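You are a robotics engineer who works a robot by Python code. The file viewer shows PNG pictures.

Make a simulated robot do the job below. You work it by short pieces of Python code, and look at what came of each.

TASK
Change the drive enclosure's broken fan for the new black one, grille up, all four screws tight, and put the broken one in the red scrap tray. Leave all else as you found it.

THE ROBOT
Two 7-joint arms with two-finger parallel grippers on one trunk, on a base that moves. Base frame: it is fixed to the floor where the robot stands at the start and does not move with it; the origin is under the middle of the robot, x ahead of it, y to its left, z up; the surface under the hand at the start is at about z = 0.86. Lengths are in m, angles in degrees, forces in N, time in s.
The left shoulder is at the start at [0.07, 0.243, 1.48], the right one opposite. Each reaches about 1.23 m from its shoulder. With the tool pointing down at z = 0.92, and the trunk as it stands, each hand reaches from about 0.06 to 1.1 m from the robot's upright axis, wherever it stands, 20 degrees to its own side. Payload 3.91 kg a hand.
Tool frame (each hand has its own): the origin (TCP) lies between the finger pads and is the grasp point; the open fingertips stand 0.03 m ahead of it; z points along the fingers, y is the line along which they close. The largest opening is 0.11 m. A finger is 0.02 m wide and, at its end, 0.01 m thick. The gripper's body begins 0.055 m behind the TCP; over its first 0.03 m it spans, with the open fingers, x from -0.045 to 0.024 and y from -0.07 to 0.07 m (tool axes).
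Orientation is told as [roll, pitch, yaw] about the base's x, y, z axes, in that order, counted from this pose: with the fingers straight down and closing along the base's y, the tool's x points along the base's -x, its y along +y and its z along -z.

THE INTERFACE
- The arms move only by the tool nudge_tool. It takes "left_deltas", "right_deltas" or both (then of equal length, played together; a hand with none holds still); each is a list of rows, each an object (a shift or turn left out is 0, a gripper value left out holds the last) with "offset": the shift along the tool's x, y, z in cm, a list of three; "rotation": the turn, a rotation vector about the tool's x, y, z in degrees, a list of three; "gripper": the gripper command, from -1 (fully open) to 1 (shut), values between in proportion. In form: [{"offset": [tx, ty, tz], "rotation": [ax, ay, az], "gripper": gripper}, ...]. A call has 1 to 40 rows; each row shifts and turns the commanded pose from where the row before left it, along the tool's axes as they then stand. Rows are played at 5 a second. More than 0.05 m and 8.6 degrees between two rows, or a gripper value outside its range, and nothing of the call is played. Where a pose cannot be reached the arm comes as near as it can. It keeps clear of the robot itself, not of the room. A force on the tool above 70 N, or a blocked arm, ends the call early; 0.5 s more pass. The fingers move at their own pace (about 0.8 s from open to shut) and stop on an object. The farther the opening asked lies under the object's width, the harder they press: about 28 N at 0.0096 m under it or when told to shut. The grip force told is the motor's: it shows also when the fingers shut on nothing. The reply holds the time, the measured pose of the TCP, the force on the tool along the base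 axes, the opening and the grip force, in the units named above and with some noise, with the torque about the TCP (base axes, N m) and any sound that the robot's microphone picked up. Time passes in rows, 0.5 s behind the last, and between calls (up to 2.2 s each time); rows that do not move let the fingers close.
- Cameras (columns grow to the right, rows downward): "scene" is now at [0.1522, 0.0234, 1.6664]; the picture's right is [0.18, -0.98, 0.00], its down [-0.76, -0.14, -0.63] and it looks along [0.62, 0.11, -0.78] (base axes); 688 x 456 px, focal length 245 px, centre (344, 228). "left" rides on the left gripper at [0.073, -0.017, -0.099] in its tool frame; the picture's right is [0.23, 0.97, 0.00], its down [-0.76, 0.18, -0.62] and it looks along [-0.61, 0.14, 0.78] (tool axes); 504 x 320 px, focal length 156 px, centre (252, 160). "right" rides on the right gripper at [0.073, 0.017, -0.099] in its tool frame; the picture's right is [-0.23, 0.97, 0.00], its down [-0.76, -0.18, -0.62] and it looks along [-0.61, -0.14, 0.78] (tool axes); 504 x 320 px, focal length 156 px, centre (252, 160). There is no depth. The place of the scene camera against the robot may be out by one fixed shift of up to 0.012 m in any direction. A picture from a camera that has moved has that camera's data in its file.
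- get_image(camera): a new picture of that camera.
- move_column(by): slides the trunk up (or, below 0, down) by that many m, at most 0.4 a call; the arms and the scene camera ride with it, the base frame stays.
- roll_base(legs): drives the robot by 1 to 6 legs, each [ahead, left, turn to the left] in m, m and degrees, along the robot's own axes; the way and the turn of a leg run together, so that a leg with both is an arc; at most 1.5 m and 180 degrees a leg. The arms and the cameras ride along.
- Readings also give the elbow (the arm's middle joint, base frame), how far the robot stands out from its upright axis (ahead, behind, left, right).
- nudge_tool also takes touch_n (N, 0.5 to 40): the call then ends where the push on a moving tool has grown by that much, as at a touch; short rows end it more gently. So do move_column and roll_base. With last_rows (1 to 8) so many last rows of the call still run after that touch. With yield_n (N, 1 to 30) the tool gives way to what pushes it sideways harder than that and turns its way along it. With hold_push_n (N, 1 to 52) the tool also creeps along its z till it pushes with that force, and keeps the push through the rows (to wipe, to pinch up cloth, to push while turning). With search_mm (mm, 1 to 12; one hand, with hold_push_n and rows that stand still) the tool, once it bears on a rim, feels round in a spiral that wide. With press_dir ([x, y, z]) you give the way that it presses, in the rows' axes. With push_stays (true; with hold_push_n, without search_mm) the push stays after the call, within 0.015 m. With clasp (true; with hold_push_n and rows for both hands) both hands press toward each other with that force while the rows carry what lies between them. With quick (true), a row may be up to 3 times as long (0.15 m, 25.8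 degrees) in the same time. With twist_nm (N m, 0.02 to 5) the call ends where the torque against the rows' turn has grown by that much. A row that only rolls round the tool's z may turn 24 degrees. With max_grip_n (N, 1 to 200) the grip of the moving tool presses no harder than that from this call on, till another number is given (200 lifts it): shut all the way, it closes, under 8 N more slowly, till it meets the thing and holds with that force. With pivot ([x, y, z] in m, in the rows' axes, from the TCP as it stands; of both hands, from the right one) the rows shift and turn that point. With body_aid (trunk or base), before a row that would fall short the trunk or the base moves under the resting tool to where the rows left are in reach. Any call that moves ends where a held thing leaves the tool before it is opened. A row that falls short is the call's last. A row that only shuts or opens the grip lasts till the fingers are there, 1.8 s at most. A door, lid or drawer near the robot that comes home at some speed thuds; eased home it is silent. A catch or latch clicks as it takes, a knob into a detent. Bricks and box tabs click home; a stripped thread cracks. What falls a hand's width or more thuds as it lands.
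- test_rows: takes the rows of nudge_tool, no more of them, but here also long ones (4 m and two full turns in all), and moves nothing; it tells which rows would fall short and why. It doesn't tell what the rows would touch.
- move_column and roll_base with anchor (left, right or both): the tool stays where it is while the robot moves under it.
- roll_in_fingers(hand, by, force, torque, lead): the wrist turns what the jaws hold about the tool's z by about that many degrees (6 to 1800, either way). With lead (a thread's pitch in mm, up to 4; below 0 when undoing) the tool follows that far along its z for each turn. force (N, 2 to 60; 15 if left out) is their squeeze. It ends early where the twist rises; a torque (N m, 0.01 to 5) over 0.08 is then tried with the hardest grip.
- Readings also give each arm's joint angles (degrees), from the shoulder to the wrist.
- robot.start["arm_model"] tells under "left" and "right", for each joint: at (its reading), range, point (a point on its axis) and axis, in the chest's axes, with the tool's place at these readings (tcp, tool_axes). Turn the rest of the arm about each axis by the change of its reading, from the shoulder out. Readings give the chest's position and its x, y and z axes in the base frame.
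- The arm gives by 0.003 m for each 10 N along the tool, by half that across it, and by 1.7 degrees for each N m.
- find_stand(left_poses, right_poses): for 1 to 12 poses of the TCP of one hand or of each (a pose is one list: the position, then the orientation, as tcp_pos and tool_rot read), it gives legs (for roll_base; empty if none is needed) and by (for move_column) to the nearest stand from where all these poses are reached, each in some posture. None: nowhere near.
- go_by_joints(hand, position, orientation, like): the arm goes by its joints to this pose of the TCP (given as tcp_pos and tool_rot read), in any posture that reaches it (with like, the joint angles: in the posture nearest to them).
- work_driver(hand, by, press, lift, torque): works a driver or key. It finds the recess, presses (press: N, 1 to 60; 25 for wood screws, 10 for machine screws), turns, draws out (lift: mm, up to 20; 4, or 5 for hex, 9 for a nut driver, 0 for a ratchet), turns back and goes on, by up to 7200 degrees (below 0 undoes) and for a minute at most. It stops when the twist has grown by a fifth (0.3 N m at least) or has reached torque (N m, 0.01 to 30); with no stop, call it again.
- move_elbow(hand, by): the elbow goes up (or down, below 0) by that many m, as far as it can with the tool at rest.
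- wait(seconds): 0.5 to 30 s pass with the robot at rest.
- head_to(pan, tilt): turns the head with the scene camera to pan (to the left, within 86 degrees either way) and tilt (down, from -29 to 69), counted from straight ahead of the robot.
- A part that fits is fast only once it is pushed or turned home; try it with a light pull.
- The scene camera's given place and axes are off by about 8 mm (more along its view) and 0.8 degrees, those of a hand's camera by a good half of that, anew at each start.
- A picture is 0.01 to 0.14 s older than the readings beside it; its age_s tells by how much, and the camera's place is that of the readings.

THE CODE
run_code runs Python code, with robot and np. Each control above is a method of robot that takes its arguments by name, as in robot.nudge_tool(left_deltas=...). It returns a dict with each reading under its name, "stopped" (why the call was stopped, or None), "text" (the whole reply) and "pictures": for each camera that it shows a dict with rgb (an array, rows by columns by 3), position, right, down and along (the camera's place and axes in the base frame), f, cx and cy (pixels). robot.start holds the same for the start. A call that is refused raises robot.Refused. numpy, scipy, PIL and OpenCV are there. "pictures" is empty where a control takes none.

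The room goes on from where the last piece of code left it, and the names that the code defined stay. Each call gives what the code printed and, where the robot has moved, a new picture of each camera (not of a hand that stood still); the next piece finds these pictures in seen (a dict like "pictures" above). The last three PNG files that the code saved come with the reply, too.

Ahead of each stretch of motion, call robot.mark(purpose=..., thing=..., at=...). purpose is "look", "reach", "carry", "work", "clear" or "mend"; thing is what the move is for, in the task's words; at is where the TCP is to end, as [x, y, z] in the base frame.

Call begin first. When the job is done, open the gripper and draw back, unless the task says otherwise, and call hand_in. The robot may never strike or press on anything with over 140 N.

Request:
begin()

```text
The code runs in /workdir/runs/start0.
t: 0.0
left_tcp_pos: [0.656, 0.5959, 1.1423]
left_tool_rot: [-0.1, 0.1, 0.1]
left_ft_force: [0.4, 0.2, 0.2]
left_torque: [-0.02, 0.02, -0.01]
left_grip_width: 0.1103
left_grip_force: 0.1
left_joint angles: [23.5, 72.0, -26.1, 105.6, 73.4, -92.7, 22.7]
left_elbow: [0.1718, 0.7502, 1.3272]
right_tcp_pos: [0.7837, -0.1202, 1.0001]
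right_tool_rot: [-0.1, 0.1, 0.0]
right_ft_force: [0.6, -0.3, -0.1]
right_torque: [-0.03, -0.03, 0.02]
right_grip_width: 0.1098
right_grip_force: 0.0
right_joint angles: [25.6, 5.0, -18.1, 93.4, 13.5, -115.5, 20.5]
right_elbow: [0.3349, -0.2786, 1.0099]
trunk travel left (down, up): [-0.925, 0.015]
robot x, y, heading: [-0.0006, 0.0029, 0.1]
stands out: [0.845, 0.27, 0.848, 0.35]
chest position: [0.0111, 0.0063, 1.4799]
chest axes: [[1.0, 0.0, -0.0077], [0.0, 1.0, -0.0041], [0.0077, 0.0041, 1.0]]
head pan, tilt: [10.5, 50.5]
at 0 s; pictures: scene, right, left
```

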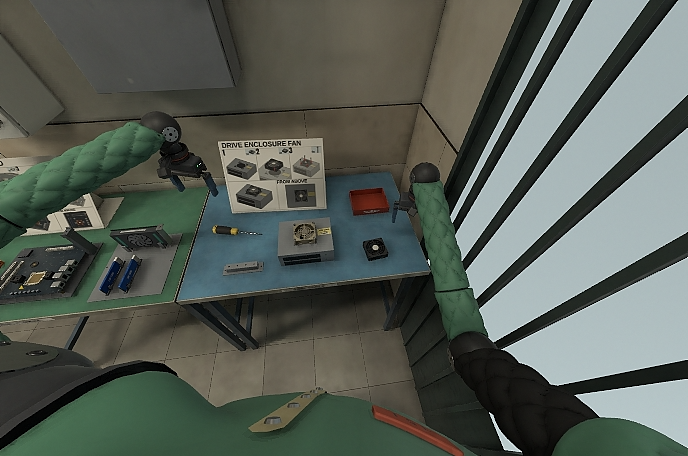

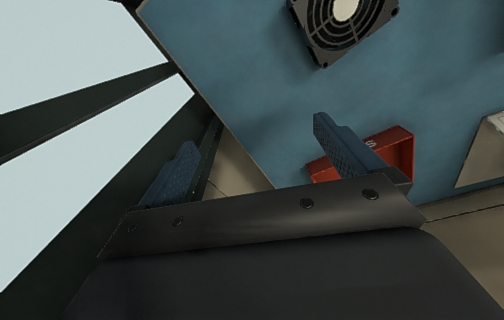

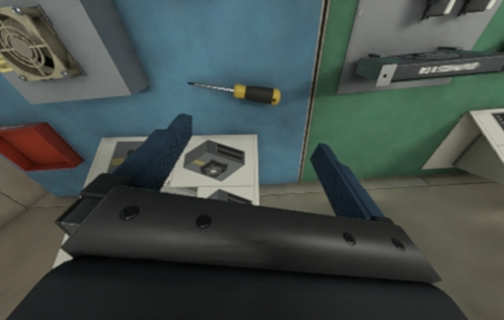

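```python
from PIL import Image
import numpy as np, json
print(robot.start.keys())
for k,v in robot.start.items():
    if k not in('pictures',): print(k, v)
P=robot.start['pictures']
for c,p in P.items():
    print(c,{k:v for k,v in p.items() if k!='rgb'})
def crop(p,box,s,name):
    im=Image.fromarray(p['rgb']).crop(box)
    im=im.resize((im.width*s,im.height*s),Image.LANCZOS); im.save(name)
crop(P['scene'],(200,125,440,300),5,'a.png')
crop(P['scene'],(215,130,335,220),10,'b.png')
```

```text
dict_keys(['stopped', 'text', 't', 'left_tcp_pos', 'left_tool_rot', 'left_ft_force', 'left_torque', 'left_grip_width', 'left_grip_force', 'left_joint angles', 'left_elbow', 'right_tcp_pos', 'right_tool_rot', 'right_ft_force', 'right_torque', 'right_grip_width', 'right_grip_force', 'right_joint angles', 'right_elbow', 'trunk travel left (down, up)', 'robot x, y, heading', 'stands out', 'chest position', 'chest axes', 'head pan, tilt', 'pictures', 'arm_model'])
stopped None
text t: 0.0
left_tcp_pos: [0.656, 0.5959, 1.1423]
left_tool_rot: [-0.1, 0.1, 0.1]
left_ft_force: [0.4, 0.2, 0.2]
left_torque: [-0.02, 0.02, -0.01]
left_grip_width: 0.1103
left_grip_force: 0.1
left_joint angles: [23.5, 72.0, -26.1, 105.6, 73.4, -92.7, 22.7]
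left_elbow: [0.1718, 0.7502, 1.3272]
right_tcp_pos: [0.7837, -0.1202, 1.0001]
right_tool_rot: [-0.1, 0.1, 0.0]
right_ft_force: [0.6, -0.3, -0.1]
right_torque: [-0.03, -0.03, 0.02]
right_grip_width: 0.1098
right_grip_force: 0.0
right_joint angles: [25.6, 5.0, -18.1, 93.4, 13.5, -115.5, 20.5]
right_elbow: [0.3349, -0.2786, 1.0099]
trunk travel left (down, up): [-0.925, 0.015]
robot x, y, heading: [-0.0006, 0.0029, 0.1]
stands out: [0.845, 0.27, 0.848, 0.35]
chest position: [0.0111, 0.0063, 1.4799]
chest axes: [[1.0, 0.0, -0.0077], [0.0, 1.0, -0.0041], [0.0077, 0.0041, 1.0]]
head pan, tilt: [10.5, 50.5]
t 0.0
left_tcp_pos [0.656, 0.5959, 1.1423]
left_tool_rot [-0.1, 0.1, 0.1]
left_ft_force [0.4, 0.2, 0.2]
left_torque [-0.02, 0.02, -0.01]
left_grip_width 0.1103
left_grip_force 0.1
left_joint angles [23.5, 72.0, -26.1, 105.6, 73.4, -92.7, 22.7]
left_elbow [0.1718, 0.7502, 1.3272]
right_tcp_pos [0.7837, -0.1202, 1.0001]
right_tool_rot [-0.1, 0.1, 0.0]
right_ft_force [0.6, -0.3, -0.1]
right_torque [-0.03, -0.03, 0.02]
right_grip_width 0.1098
right_grip_force 0.0
right_joint angles [25.6, 5.0, -18.1, 93.4, 13.5, -115.5, 20.5]
right_elbow [0.3349, -0.2786, 1.0099]
trunk travel left (down, up) [-0.925, 0.015]
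robot x, y, heading [-0.0006, 0.0029, 0.1]
stands out [0.845, 0.27, 0.848, 0.35]
chest position [0.0111, 0.0063, 1.4799]
chest axes [[1.0, 0.0, -0.0077], [0.0, 1.0, -0.0041], [0.0077, 0.0041, 1.0]]
head pan, tilt [10.5, 50.5]
arm_model {'left': {'at': [23.46, 71.97, -26.12, 105.56, 73.39, -92.65, 22.71], 'range': [[-66.0, 170.0], [-23.0, 147.0], [-147.0, 147.0], [2.0, 144.0], [-164.0, 164.0], [-115.0, 115.0], [-172.0, 172.0]], 'point': [[0.0586, 0.1498, 0.0018], [0.0586, 0.2364, 0.0022], [0.0789, 0.3909, -0.0431], [0.1631, 0.7463, -0.1495], [0.3245, 0.7172, -0.1507], [0.637, 0.586, -0.1317], [0.6378, 0.5864, -0.1866]], 'axis': [[0.0, -1.0, -0.0041], [0.9143, -0.0016, 0.4051], [-0.1254, -0.9521, 0.2791], [-0.0566, -0.274, -0.9601], [-0.9206, 0.3865, -0.0561], [-0.3865, -0.9222, -0.0118], [-0.0136, -0.0071, 0.9999]], 'slides': [False, False, False, False, False, False, False], 'tcp': [0.6396, 0.5873, -0.3216], 'tool_axes': [[-0.9999, 0.0007, -0.0136], [0.0006, 1.0, 0.0071], [0.0136, 0.0071, -0.9999]]}, 'right': {'at': [25.58, 5.04, -18.15, 93.35, 13.52, -115.55, 20.5], 'range': [[-66.0, 170.0], [-23.0, 147.0], [-147.0, 147.0], [2.0, 144.0], [-164.0, 164.0], [-115.0, 115.0], [-172.0, 172.0]], 'point': [[0.0586, -0.1619, 0.0005], [0.0586, -0.2486, 0.0002], [0.1295, -0.2622, -0.1451], [0.327, -0.2826, -0.4695], [0.4791, -0.2351, -0.4307], [0.7639, -0.1288, -0.2796], [0.7647, -0.1284, -0.3346]], 'axis': [[0.0, -1.0, -0.0041], [-0.8986, 0.0018, -0.4387], [0.437, -0.0842, -0.8955], [0.2433, -0.9474, 0.2078], [0.8389, 0.313, 0.4452], [0.3503, -0.9366, -0.0015], [0.014, 0.0069, -0.9999]], 'slides': [False, False, False, False, False, False, False], 'tcp': [0.7666, -0.1275, -0.4696], 'tool_axes': [[-0.9999, 0.0, -0.014], [-0.0001, 1.0, 0.0069], [0.014, 0.0069, -0.9999]]}}
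scene {'position': array([0.1522, 0.0234, 1.6664]), 'right': array([ 0.1828, -0.9832,  0.0026]), 'down': array([-0.7636, -0.1436, -0.6295]), 'along': array([ 0.6192,  0.113 , -0.777 ]), 'f': 245.4, 'cx': 344.0, 'cy': 228.0, 'age_s': 0.024}
right {'position': array([ 0.7084, -0.1024,  1.0977]), 'right': array([ 0.2271,  0.9739, -0.0027]), 'down': array([ 0.764 , -0.1764,  0.6207]), 'along': array([ 0.604, -0.143, -0.784]), 'f': 155.5, 'cx': 252.0, 'cy': 160.0, 'age_s': 0.03}
left {'position': array([0.585 , 0.5803, 1.2411]), 'right': array([-0.2269,  0.9739,  0.    ]), 'down': array([0.7627, 0.1776, 0.6219]), 'along': array([ 0.6058,  0.1411, -0.783 ]), 'f': 155.5, 'cx': 252.0, 'cy': 160.0, 'age_s': 0.036}
at 0 s; pictures: a.png, b.png
```

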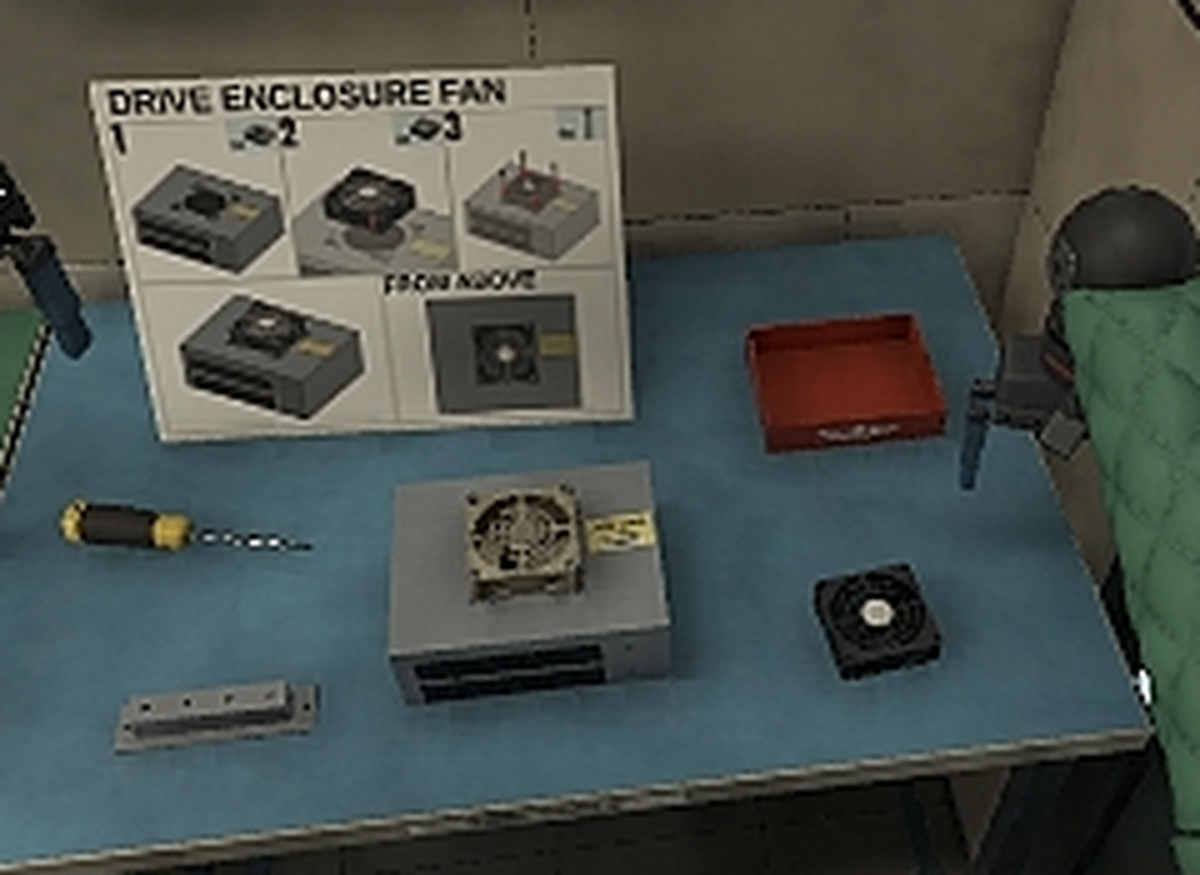

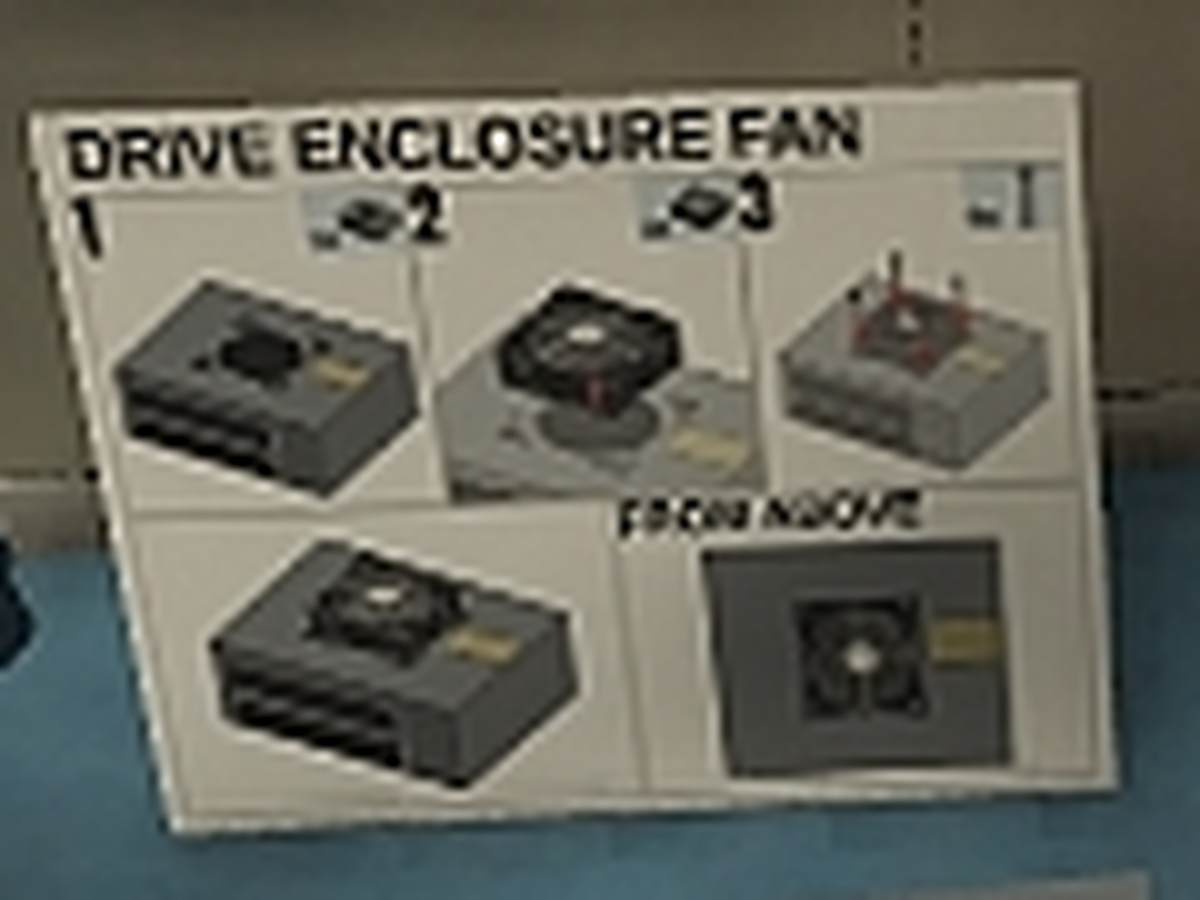

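```python
import cv2, time
def grab(cam,n=6):
    ims=[];ps=[]
    for i in range(n):
        r=robot.get_image(camera=cam)
        p=r['pictures'][cam]; ims.append(p['rgb'].astype(np.float32)); ps.append(p)
    q=dict(ps[-1]); q['rgb']=np.clip(np.mean(ims,0)+.5,0,255).astype(np.uint8); q['fl']=np.mean(ims,0)
    for k in ('position','right','down','along'): q[k]=np.mean([p[k] for p in ps],0)
    return q
t=time.time()
S0=grab('scene');L0=grab('left');R0=grab('right')
print(time.time()-t)
def crop(p,box,s,name,g=1.0,grid=False):
    a=p['rgb']
    if g!=1: a=(255*(a/255.)**g).astype(np.uint8)
    im=Image.fromarray(a).crop(box)
    im=im.resize((im.width*s,im.height*s),Image.BICUBIC); im.save(name); return im
crop(S0,(205,205,400,285),7,'a.png',.8)
crop(L0,(0,0,300,220),4,'b.png',.8)
crop(R0,(250,0,504,220),4,'c.png',.7)
```

```text
9.518386840820312
at 0 s; pictures: a.png, b.png, c.png
```

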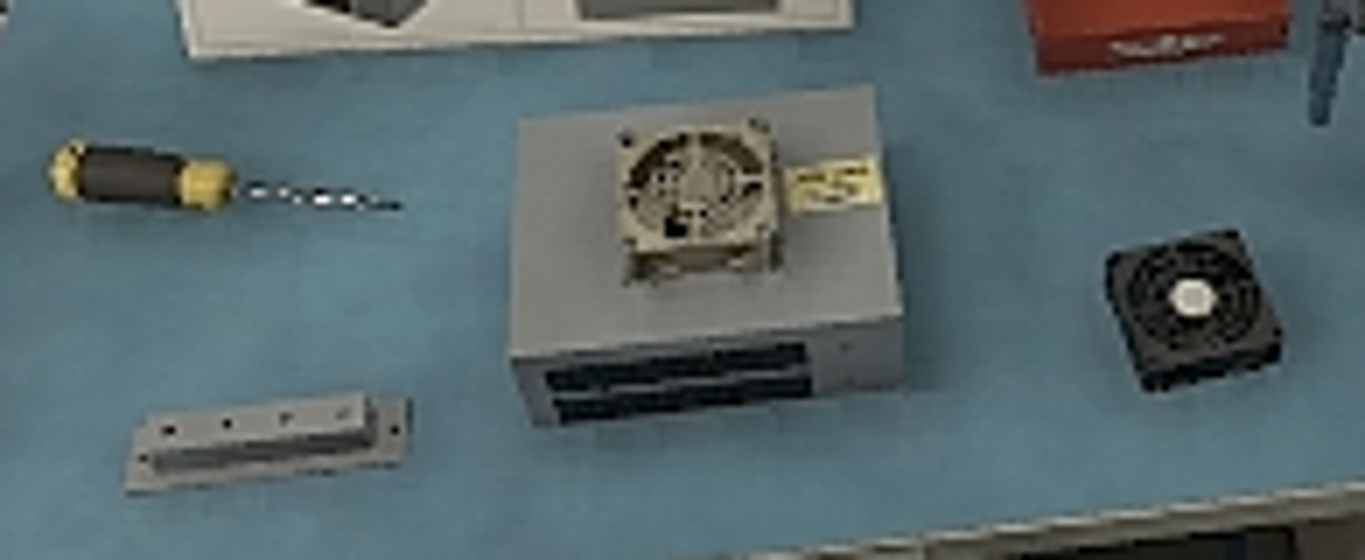

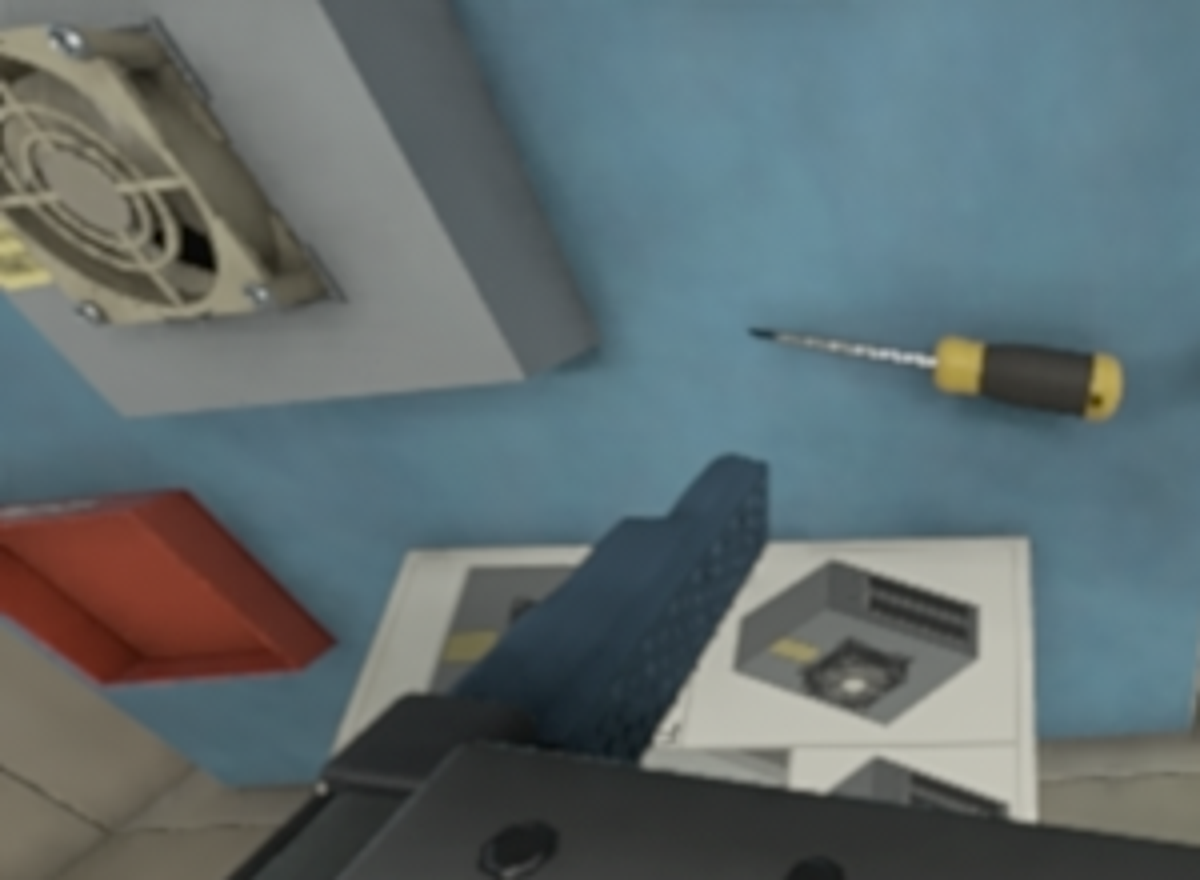

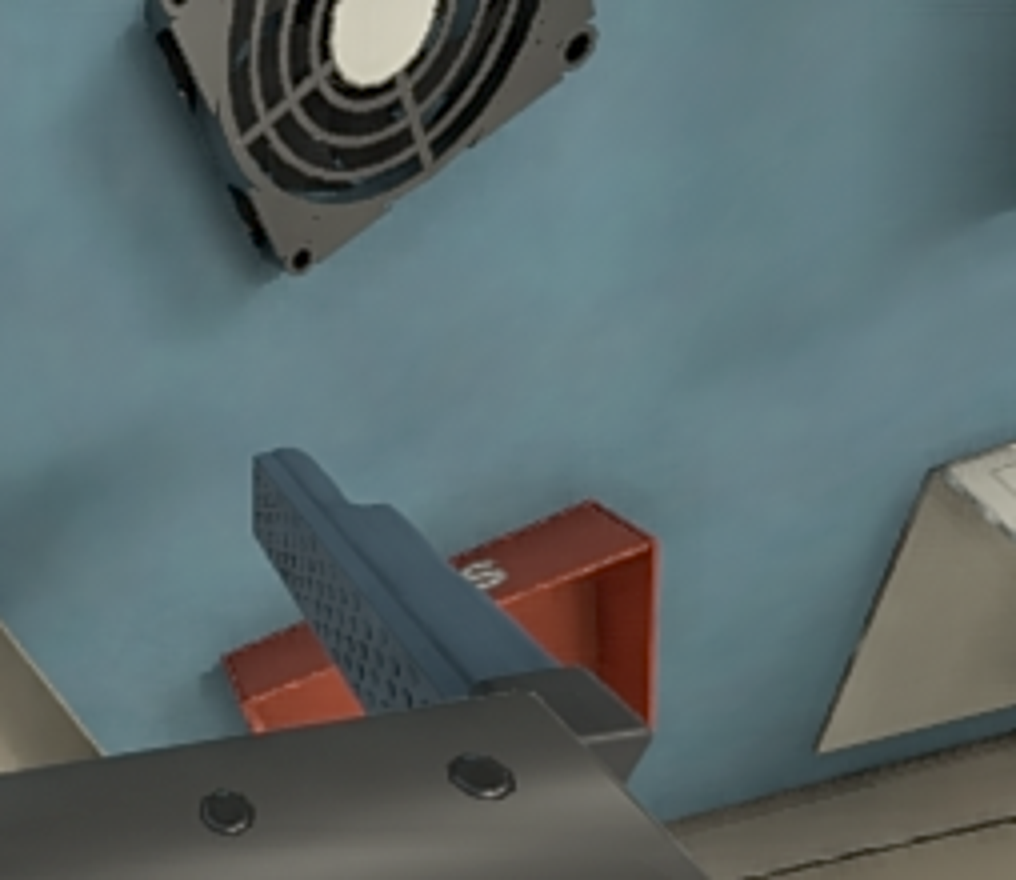

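```python
from scipy.spatial.transform import Rotation as Rot
np.set_printoptions(precision=4,suppress=True,linewidth=150)
def ray(p,u,v):
    d=p['along']+p['right']*(u-p['cx'])/p['f']+p['down']*(v-p['cy'])/p['f']
    return np.array(p['position']),d/np.linalg.norm(d)
def onz(p,u,v,z):
    o,d=ray(p,u,v); return o+d*(z-o[2])/d[2]
def proj(p,X):
    d=np.array(X)-p['position']; w=d@p['along']
    return np.stack([p['cx']+p['f']*(d@p['right'])/w,p['cy']+p['f']*(d@p['down'])/w],-1)
def tri(obs):
    A=np.zeros((3,3));b=np.zeros(3);rs=[]
    for p,u,v in obs:
        o,d=ray(p,u,v);M=np.eye(3)-np.outer(d,d);A+=M;b+=M@o;rs.append((o,M))
    X=np.linalg.solve(A,b); return X,[round(float(np.linalg.norm(M@(X-o))),4) for o,M in rs]
s=lambda x,y:(S0,205+x/7,205+y/7)
l=lambda x,y:(L0,x/4,y/4)
r_=lambda x,y:(R0,250+x/4,y/4)
print('drv tip',tri([s(403,206),l(748,331)]))
print('drv end',tri([s(50,168),l(1124,388)]))
print('drv neck',tri([s(235,187),l(936,363)]))
print('box far-left top',tri([s(519,120),l(524,378)]))
print('box far-right top',tri([s(873,87),l(127,417)]))
print('screw FL',tri([s(627,137),l(259,293)]))
print('screw FR',tri([s(759,124),l(92,311)]))
print('screw NL',tri([s(630,245),l(68,40)]))
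print('card bl',tri([s(193,58),l(1029,538)]))
print('newfan hub',tri([s(1192,297),r_(385,20)]))
print('newfan FR',tri([s(1233,235),r_(300,260)]))
print('newfan FL',tri([s(1113,260),r_(578,46)]))
print('tray',tri([s(1040,74),r_(592,502)]))
for n,(x,y),z in [('stand',(169,430),.875),('stand4',(343,413),.875),('box near L',(511,357),.925),('box near R',(899,316),.925),('box nearL bot',(535,426),.86),('edge',(1364,487),.86),('edge2',(720,556),.86)]:
    print(n,onz(*s(x,y),z))
```

```text
drv tip (array([0.6936, 0.4602, 0.8694]), [0.001, 0.001])
drv end (array([0.6734, 0.6678, 0.8808]), [0.0003, 0.0003])
drv neck (array([0.6873, 0.5626, 0.8699]), [0.0001, 0.0001])
box far-left top (array([0.7159, 0.382 , 0.9397]), [0.002, 0.002])
box far-right top (array([0.7767, 0.1942, 0.9407]), [0.003, 0.003])
screw FL (array([0.6931, 0.3079, 0.9677]), [0.0016, 0.0016])
screw FR (array([0.7147, 0.2415, 0.9682]), [0.0018, 0.0018])
screw NL (array([0.6256, 0.2845, 0.9676]), [0.0017, 0.0017])
card bl (array([0.7885, 0.6432, 0.8584]), [0.001, 0.001])
newfan hub (array([ 0.7067, -0.0014,  0.876 ]), [0.0028, 0.0028])
newfan FR (array([ 0.7566, -0.0194,  0.8731]), [0.0019, 0.0019])
newfan FL (array([0.7228, 0.046 , 0.8776]), [0.002, 0.002])
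tray (array([0.8803, 0.1132, 0.8514]), [0.0005, 0.0005])
stand [0.5259 0.5205 0.875 ]
stand4 [0.5524 0.4349 0.875 ]
box near L [0.5736 0.3385 0.925 ]
box near R [0.6344 0.15   0.925 ]
box nearL bot [0.5714 0.3382 0.86  ]
edge [ 0.6166 -0.1009  0.86  ]
edge2 [0.5166 0.22   0.86  ]
at 0 s; pictures: none, as the robot has not moved
```

```python
crop(S0,(340,60,688,456),3,'a.png',.6)
U=np.array([np.cos(np.radians(17.8)),np.sin(np.radians(17.8)),0]);V=np.array([-U[1],U[0],0])
def uv(X): return np.array([X@U,X@V,X[2]])
for n,(x,y),z in [('floor1',(401,330),0),('floor2',(416,388),0),('table NR',(430,272),.86),('table FR',(392,172),.86),('table NL',(178,302),.86),('card bl',(232.5,213),.86),('card br',(327,208.5),.86)]:
    X=onz(S0,x,y,z);print(n,X,uv(X))
print('shoulder R',uv(np.array([.07,-.243,1.48])),'elbow',uv(np.array([0.3349, -0.2786, 1.0099])))
print(robot.find_stand(left_poses=[[.68,.58,.89,0,0,0],[.67,.26,1.0,0,0,18],[.93,.06,.92,0,0,18],[.705,0,.89,0,0,28]],right_poses=[[.67,.26,1.15,0,0,18],[.67,.26,1.25,0,0,18]])['text'])
```

```text
floor1 [ 0.7049 -0.2576  0.    ] [ 0.5924 -0.4608  0.    ]
floor2 [ 0.3979 -0.3545  0.    ] [ 0.2705 -0.4592  0.    ]
table NR [ 0.6478 -0.21    0.86  ] [ 0.5526 -0.398   0.86  ]
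table FR [ 1.2088 -0.0359  0.86  ] [ 1.14   -0.4037  0.86  ]
table NL [0.3731 0.6351 0.86  ] [0.5494 0.4907 0.86  ]
card bl [0.7876 0.6432 0.86  ] [0.9465 0.3716 0.86  ]
card br [0.8921 0.2369 0.86  ] [ 0.9218 -0.0472  0.86  ]
shoulder R [-0.0076 -0.2528  1.48  ] elbow [ 0.2337 -0.3676  1.0099]
legs: [[0.15, 0.0, 0.0]]
by: 0.0
at 0 s; pictures: scene, a.png
```

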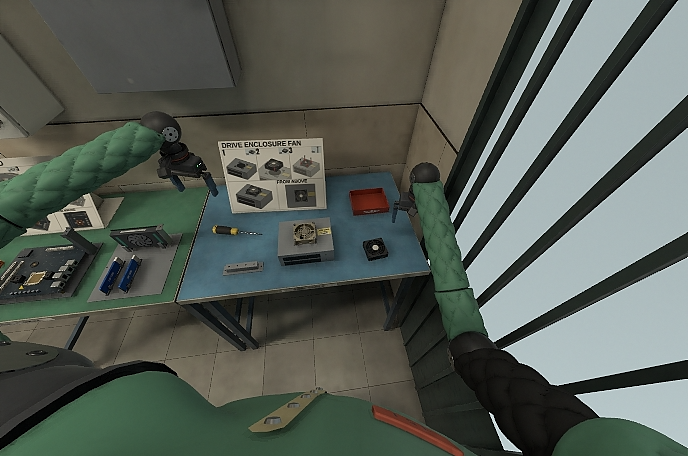

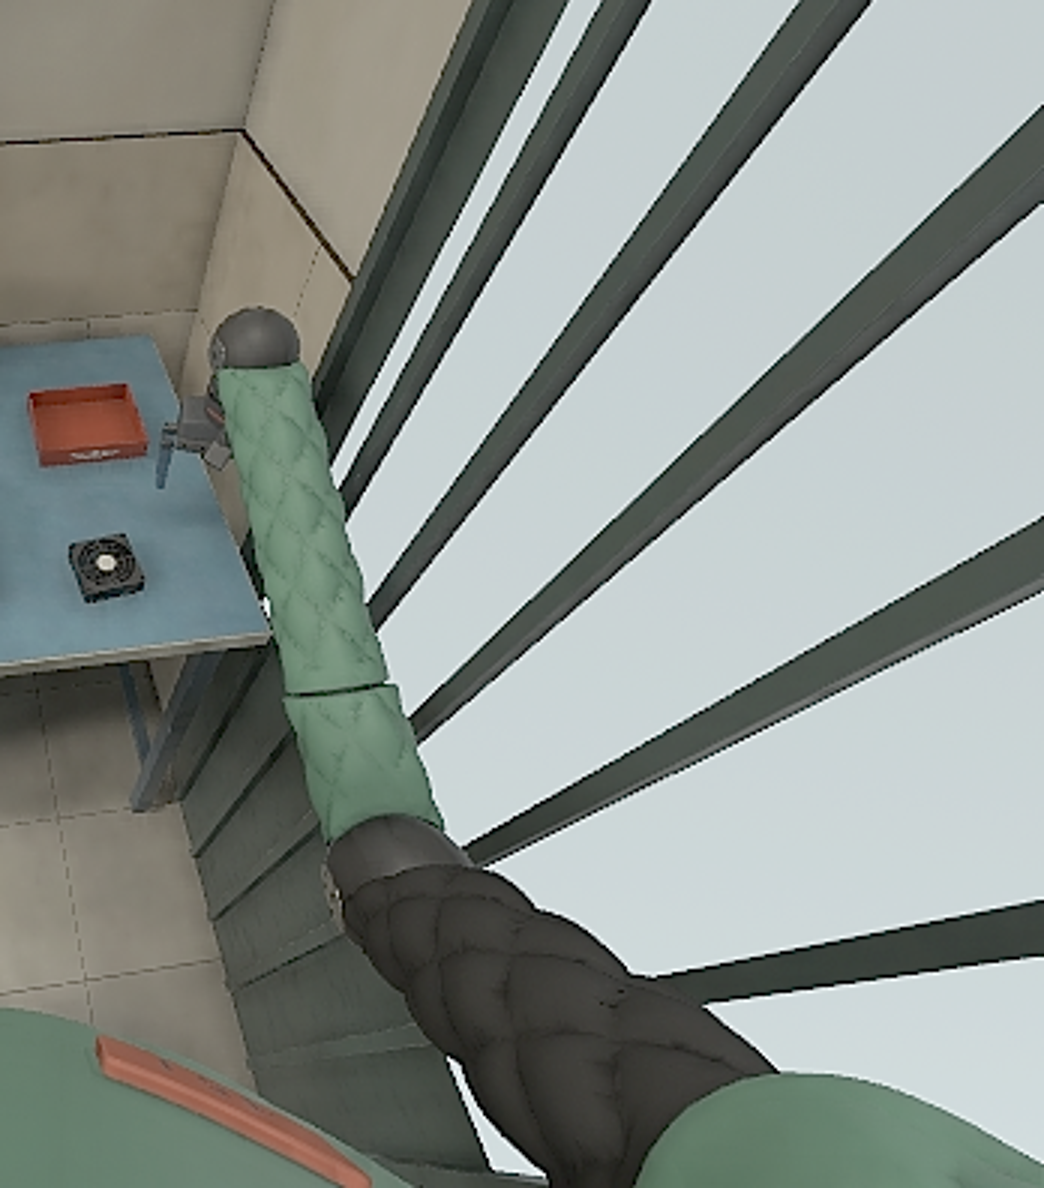

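```python
from scipy.optimize import least_squares
AM=robot.start['arm_model']
R00=np.array([[-1,0,0],[0,1,0],[0,0,-1.]])
def rpy2R(r): return Rot.from_euler('xyz',r,degrees=True).as_matrix()@R00
def R2rpy(R): return Rot.from_matrix(R@R00.T).as_euler('xyz',degrees=True)
def fk(h,q):
    m=AM[h];R=np.eye(3);t=np.zeros(3);pts=[]
    for i in range(7):
        p=np.array(m['point'][i]);a=np.array(m['axis'][i]);a=a/np.linalg.norm(a)
        pts.append(R@p+t)
        Ri=Rot.from_rotvec(a*np.radians(q[i]-m['at'][i])).as_matrix()
        t=R@(p-Ri@p)+t;R=R@Ri
    return R@np.array(m['tcp'])+t,R@np.array(m['tool_axes']).T,pts
def chest(stand):
    x,y,hd,dz=stand;Rz=Rot.from_euler('z',hd,degrees=True).as_matrix()
    return np.array([x,y,0])+Rz@np.array([.0117,.0034,1.4799+dz]),Rz
def ik(h,stand,X,R,q0,w=0.002):
    c,Rc=chest(stand);Xc=Rc.T@(X-c);Rl=Rc.T@R
    lo,hi=np.array(AM[h]['range']).T; mid=(lo+hi)/2
    def f(q):
        p,r,_=fk(h,q)
        return np.r_[(p-Xc)*10,Rot.from_matrix(r@Rl.T).as_rotvec()*2,w*10*((q-mid)/(hi-lo)*2)**3]
    s=least_squares(f,np.clip(q0,lo+1,hi-1),bounds=(lo,hi))
    p,r,pts=fk(h,s.x)
    return s.x,np.linalg.norm(p-Xc),Rc@pts[3]+c
def B(u,v,z): return u*U+v*V+np.array([0,0,z])
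qL=np.array(AM['left']['at']);qR=np.array(AM['right']['at'])
for ub,vb,hd in [(0.10,0.18,17.8),(0.05,.2,17.8),(0.1,.25,8)]:
    b=B(ub,vb,0);st=(b[0],b[1],hd,0);print('stand',st)
    for h,n,X,r in [('right','drv',B(.83,.33,.89),[0,0,95.6]),('right','hand',B(.62,.2,1.15),None),('right','screw',B(.718,.046,1.0),[0,0,18]),('right','stand',B(.66,.33,.92),[0,0,18]),('right','tray',B(.93,-.22,.92),[0,0,18]),('right','new',B(.67,-.22,.89),[0,0,28]),('left','hand',B(.62,.23,1.18),None),('left','drive',B(.718,.046,1.15),[0,0,18])]:
        if r is None:
            R=Rot.from_rotvec(U*np.radians(45)).as_matrix()@rpy2R([0,0,107.8]) if h=='right' else Rot.from_rotvec(-U*np.radians(45)).as_matrix()@rpy2R([0,0,-72.2])
        else: R=rpy2R(r)
        q,e,el=ik(h,st,X,R,qL if h=='left' else qR);print(h,n,q.round(0),round(e,4),uv(el).round(2))
t=robot.test_rows(right_deltas=[{'offset':[10,30,-10]}]);print(t['text'],t.keys())
```

```text
stand (np.float64(0.04018778438085485), np.float64(0.20195282118989552), 17.8, 0)
right drv [ 60.   9. -92.  76.  62. -77.  -7.] 0.0 [ 0.64 -0.11  1.21]
right hand [ 48.  44. -70. 130.  71. -56. -14.] 0.0 [ 0.49 -0.41  1.21]
right screw [ 65.  44. -94. 114.  65. -79.  73.] 0.0 [ 0.55 -0.41  1.3 ]
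right stand [ 60.  14. -99.  99.  59. -81.  90.] 0.0 [ 0.63 -0.16  1.21]
right tray [ 57.  47. -80.  77.  71. -72.  31.] 0.0 [ 0.51 -0.43  1.27]
right new [ 37.  65. -73. 110.  58. -69.  38.] 0.0 [ 0.34 -0.54  1.28]
left hand [ 47.  53. -65. 133.  79. -56. -20.] 0.0 [0.44 0.83 1.26]
left drive [  85.   16. -101.  107.   83.  -79.   92.] 0.0 [0.7  0.54 1.44]
stand (np.float64(-0.013532591355514198), np.float64(0.20571064379658302), 17.8, 0)
right drv [ 60.   9. -90.  70.  64. -76. -14.] 0.0 [ 0.59 -0.09  1.22]
right hand [ 49.  44. -68. 125.  77. -56. -21.] 0.0 [ 0.44 -0.4   1.22]
right screw [ 66.  43. -92. 108.  67. -78.  67.] 0.0 [ 0.5  -0.39  1.31]
right stand [ 61.  15. -97.  96.  60. -79.  85.] 0.0 [ 0.58 -0.15  1.22]
right tray [ 59.  43. -79.  67.  73. -73.  25.] 0.0 [ 0.49 -0.39  1.27]
right new [ 41.  63. -74. 104.  62. -69.  33.] 0.0 [ 0.31 -0.51  1.28]
left hand [ 50.  48. -66. 127.  82. -57. -22.] 0.0 [0.43 0.82 1.25]
left drive [  85.   14. -100.   99.   84.  -80.   87.] 0.0 [0.65 0.53 1.43]
stand (np.float64(0.018789113033437457), np.float64(0.26860187868184526), 8, 0)
right drv [ 59.   5. -93.  74.  62. -78. -14.] 0.0 [ 0.59 -0.09  1.2 ]
right hand [ 50.  41. -71. 127.  79. -58. -25.] 0.0 [ 0.41 -0.38  1.21]
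right screw [ 67.  39. -95. 110.  66. -79.  64.] 0.0 [ 0.48 -0.38  1.3 ]
right stand [  60.   12. -100.  100.   58.  -81.   83.] 0.0 [ 0.57 -0.15  1.21]
right tray [ 61.  37. -81.  67.  72. -73.  21.] 0.0 [ 0.47 -0.36  1.26]
right new [ 45.  58. -78. 103.  61. -71.  27.] 0.0 [ 0.28 -0.48  1.26]
left hand [ 45.  55. -64. 136.  70. -54.  -8.] 0.0 [0.53 0.85 1.26]
left drive [  85.   20. -101.  107.   82.  -80.   98.] 0.0 [0.75 0.54 1.44]
every row is in reach dict_keys(['stopped', 'text', 'every row is in reach', 'pictures'])
at 0 s; pictures: scene
```

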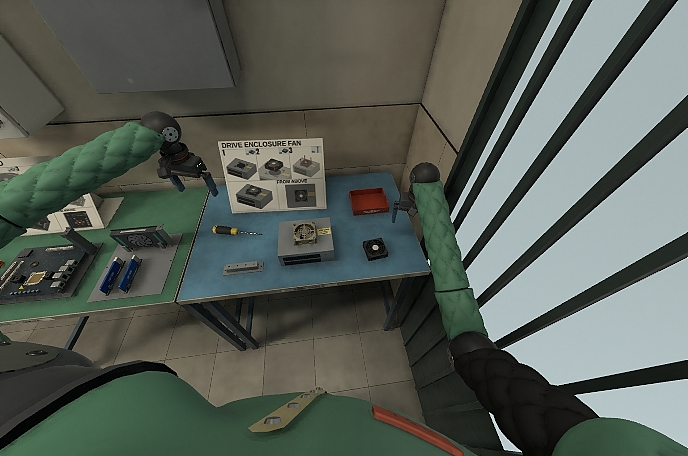

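```python
robot.mark(purpose='look',thing='free floor to the left of the robot',at=[0.656,0.596,1.142])
r=robot.head_to(pan=55,tilt=45)
print(r['text'])
```

```text
t: 1.5
left_tcp_pos: [0.6557, 0.5956, 1.1423]
left_tool_rot: [-0.1, 0.2, 0.0]
left_ft_force: [0.6, -0.2, 0.4]
left_torque: [-0.02, 0.0, -0.02]
left_grip_width: 0.1103
left_grip_force: 0.1
left_joint angles: [23.5, 72.0, -26.1, 105.6, 73.5, -92.7, 22.7]
left_elbow: [0.1718, 0.7502, 1.3272]
right_tcp_pos: [0.7839, -0.1205, 0.9999]
right_tool_rot: [-0.1, 0.1, 0.0]
right_ft_force: [0.7, -0.3, 1.4]
right_torque: [-0.02, 0.01, -0.02]
right_grip_width: 0.1098
right_grip_force: 0.0
right_joint angles: [25.6, 5.1, -18.2, 93.3, 13.5, -115.6, 20.5]
right_elbow: [0.3349, -0.2786, 1.0099]
trunk travel left (down, up): [-0.925, 0.015]
robot x, y, heading: [-0.0006, 0.0029, 0.1]
stands out: [0.846, 0.27, 0.848, 0.35]
chest position: [0.0111, 0.0063, 1.4799]
chest axes: [[1.0, 0.0, -0.0077], [0.0, 1.0, -0.0041], [0.0077, 0.0041, 1.0]]
head pan, tilt: [55.0, 45.0]
at 2 s; pictures: scene
```

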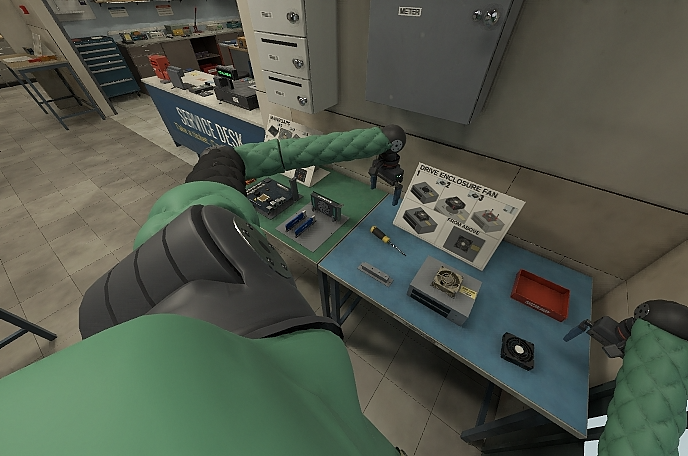

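```python
S1=grab('scene',3)
print(S1['position'],S1['along'])
for x,y in [(55,338),(67,129),(115,116)]: print(onz(S1,x,y,0))
crop(S1,(345,210,560,385),6,'a.png',.8)
```

```text
[0.1188 0.0865 1.6755] [ 0.4008  0.5764 -0.7122]
[-1.1068  1.7125  0.    ]
[-1.2921  5.8459  0.    ]
[-0.639   6.0343  0.    ]
at 2 s; pictures: a.png
```

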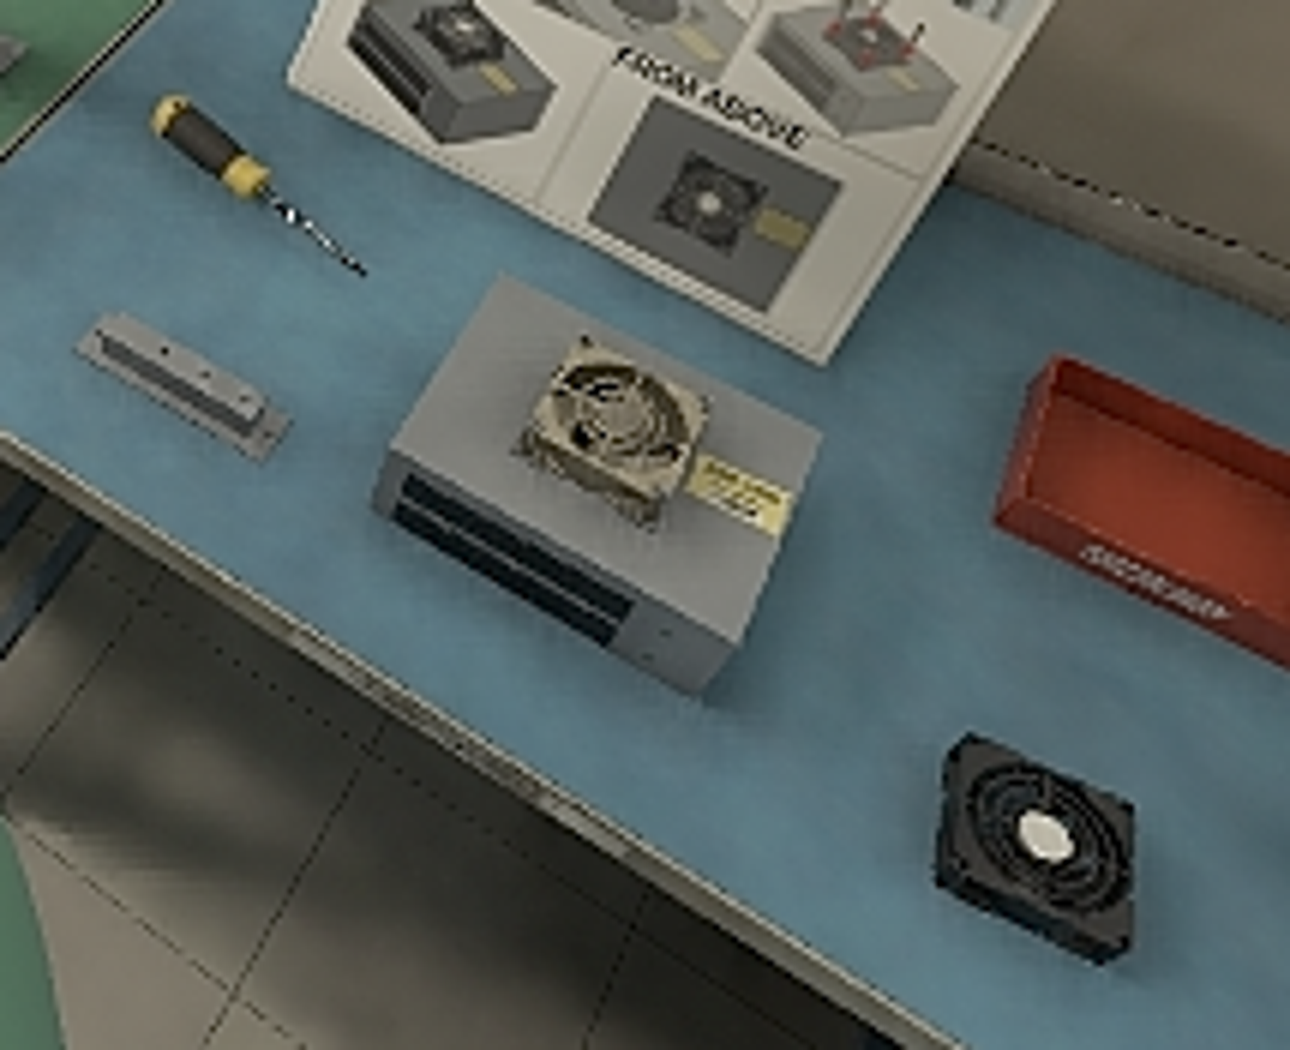

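```python
robot.mark(purpose='reach',thing='screwdriver',at=[0.784,0.16,1.0])
r=robot.roll_base(legs=[[0.0,0.28,0]])
print(r['stopped'])
r=robot.head_to(pan=3,tilt=50)
print(r['text']); last=r
```

```text
None
t: 5.8
left_tcp_pos: [0.6553, 0.8773, 1.1425]
left_tool_rot: [-0.1, 0.2, 0.2]
left_ft_force: [0.2, 0.0, 0.5]
left_torque: [0.0, -0.04, -0.03]
left_grip_width: 0.1103
left_grip_force: 0.0
left_joint angles: [23.5, 71.9, -26.1, 105.6, 73.4, -92.8, 22.8]
left_elbow: [0.1713, 1.03, 1.3257]
right_tcp_pos: [0.7825, 0.1616, 0.9986]
right_tool_rot: [-0.1, 0.1, 0.1]
right_ft_force: [0.0, 0.4, -0.4]
right_torque: [0.0, 0.0, 0.0]
right_grip_width: 0.1098
right_grip_force: 0.1
right_joint angles: [25.6, 5.1, -18.1, 93.3, 13.5, -115.6, 20.4]
right_elbow: [0.3352, 0.0014, 1.0071]
trunk travel left (down, up): [-0.925, 0.015]
robot x, y, heading: [-0.0004, 0.2802, 0.2]
stands out: [0.846, 0.27, 0.848, 0.351]
chest position: [0.0109, 0.2869, 1.4789]
chest axes: [[1.0, 0.002, -0.0077], [-0.002, 1.0, -0.004], [0.0077, 0.004, 1.0]]
head pan, tilt: [2.9, 49.9]
at 6 s; pictures: scene, right, left
```

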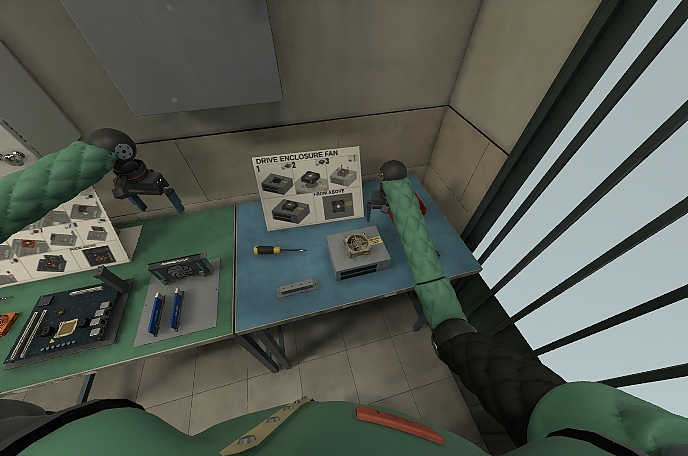

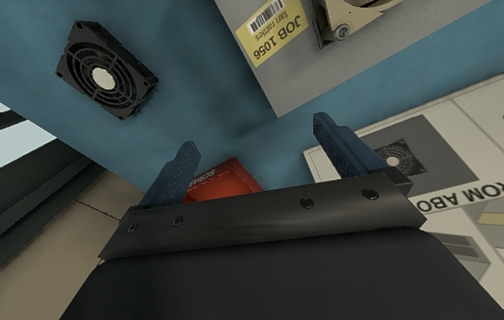

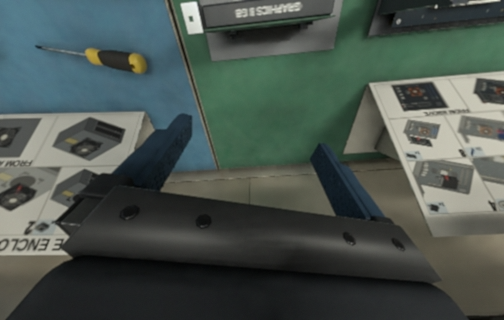

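```python
S2=grab('scene',4);L2=grab('left',4);R2=grab('right',4)
crop(R2,(230,0,420,125),7,'a.png',.8)
crop(R2,(45,10,175,130),8,'b.png',.6)
crop(L2,(25,25,165,90),9,'c.png',.8)
```

```text
at 6 s; pictures: a.png, b.png, c.png
```

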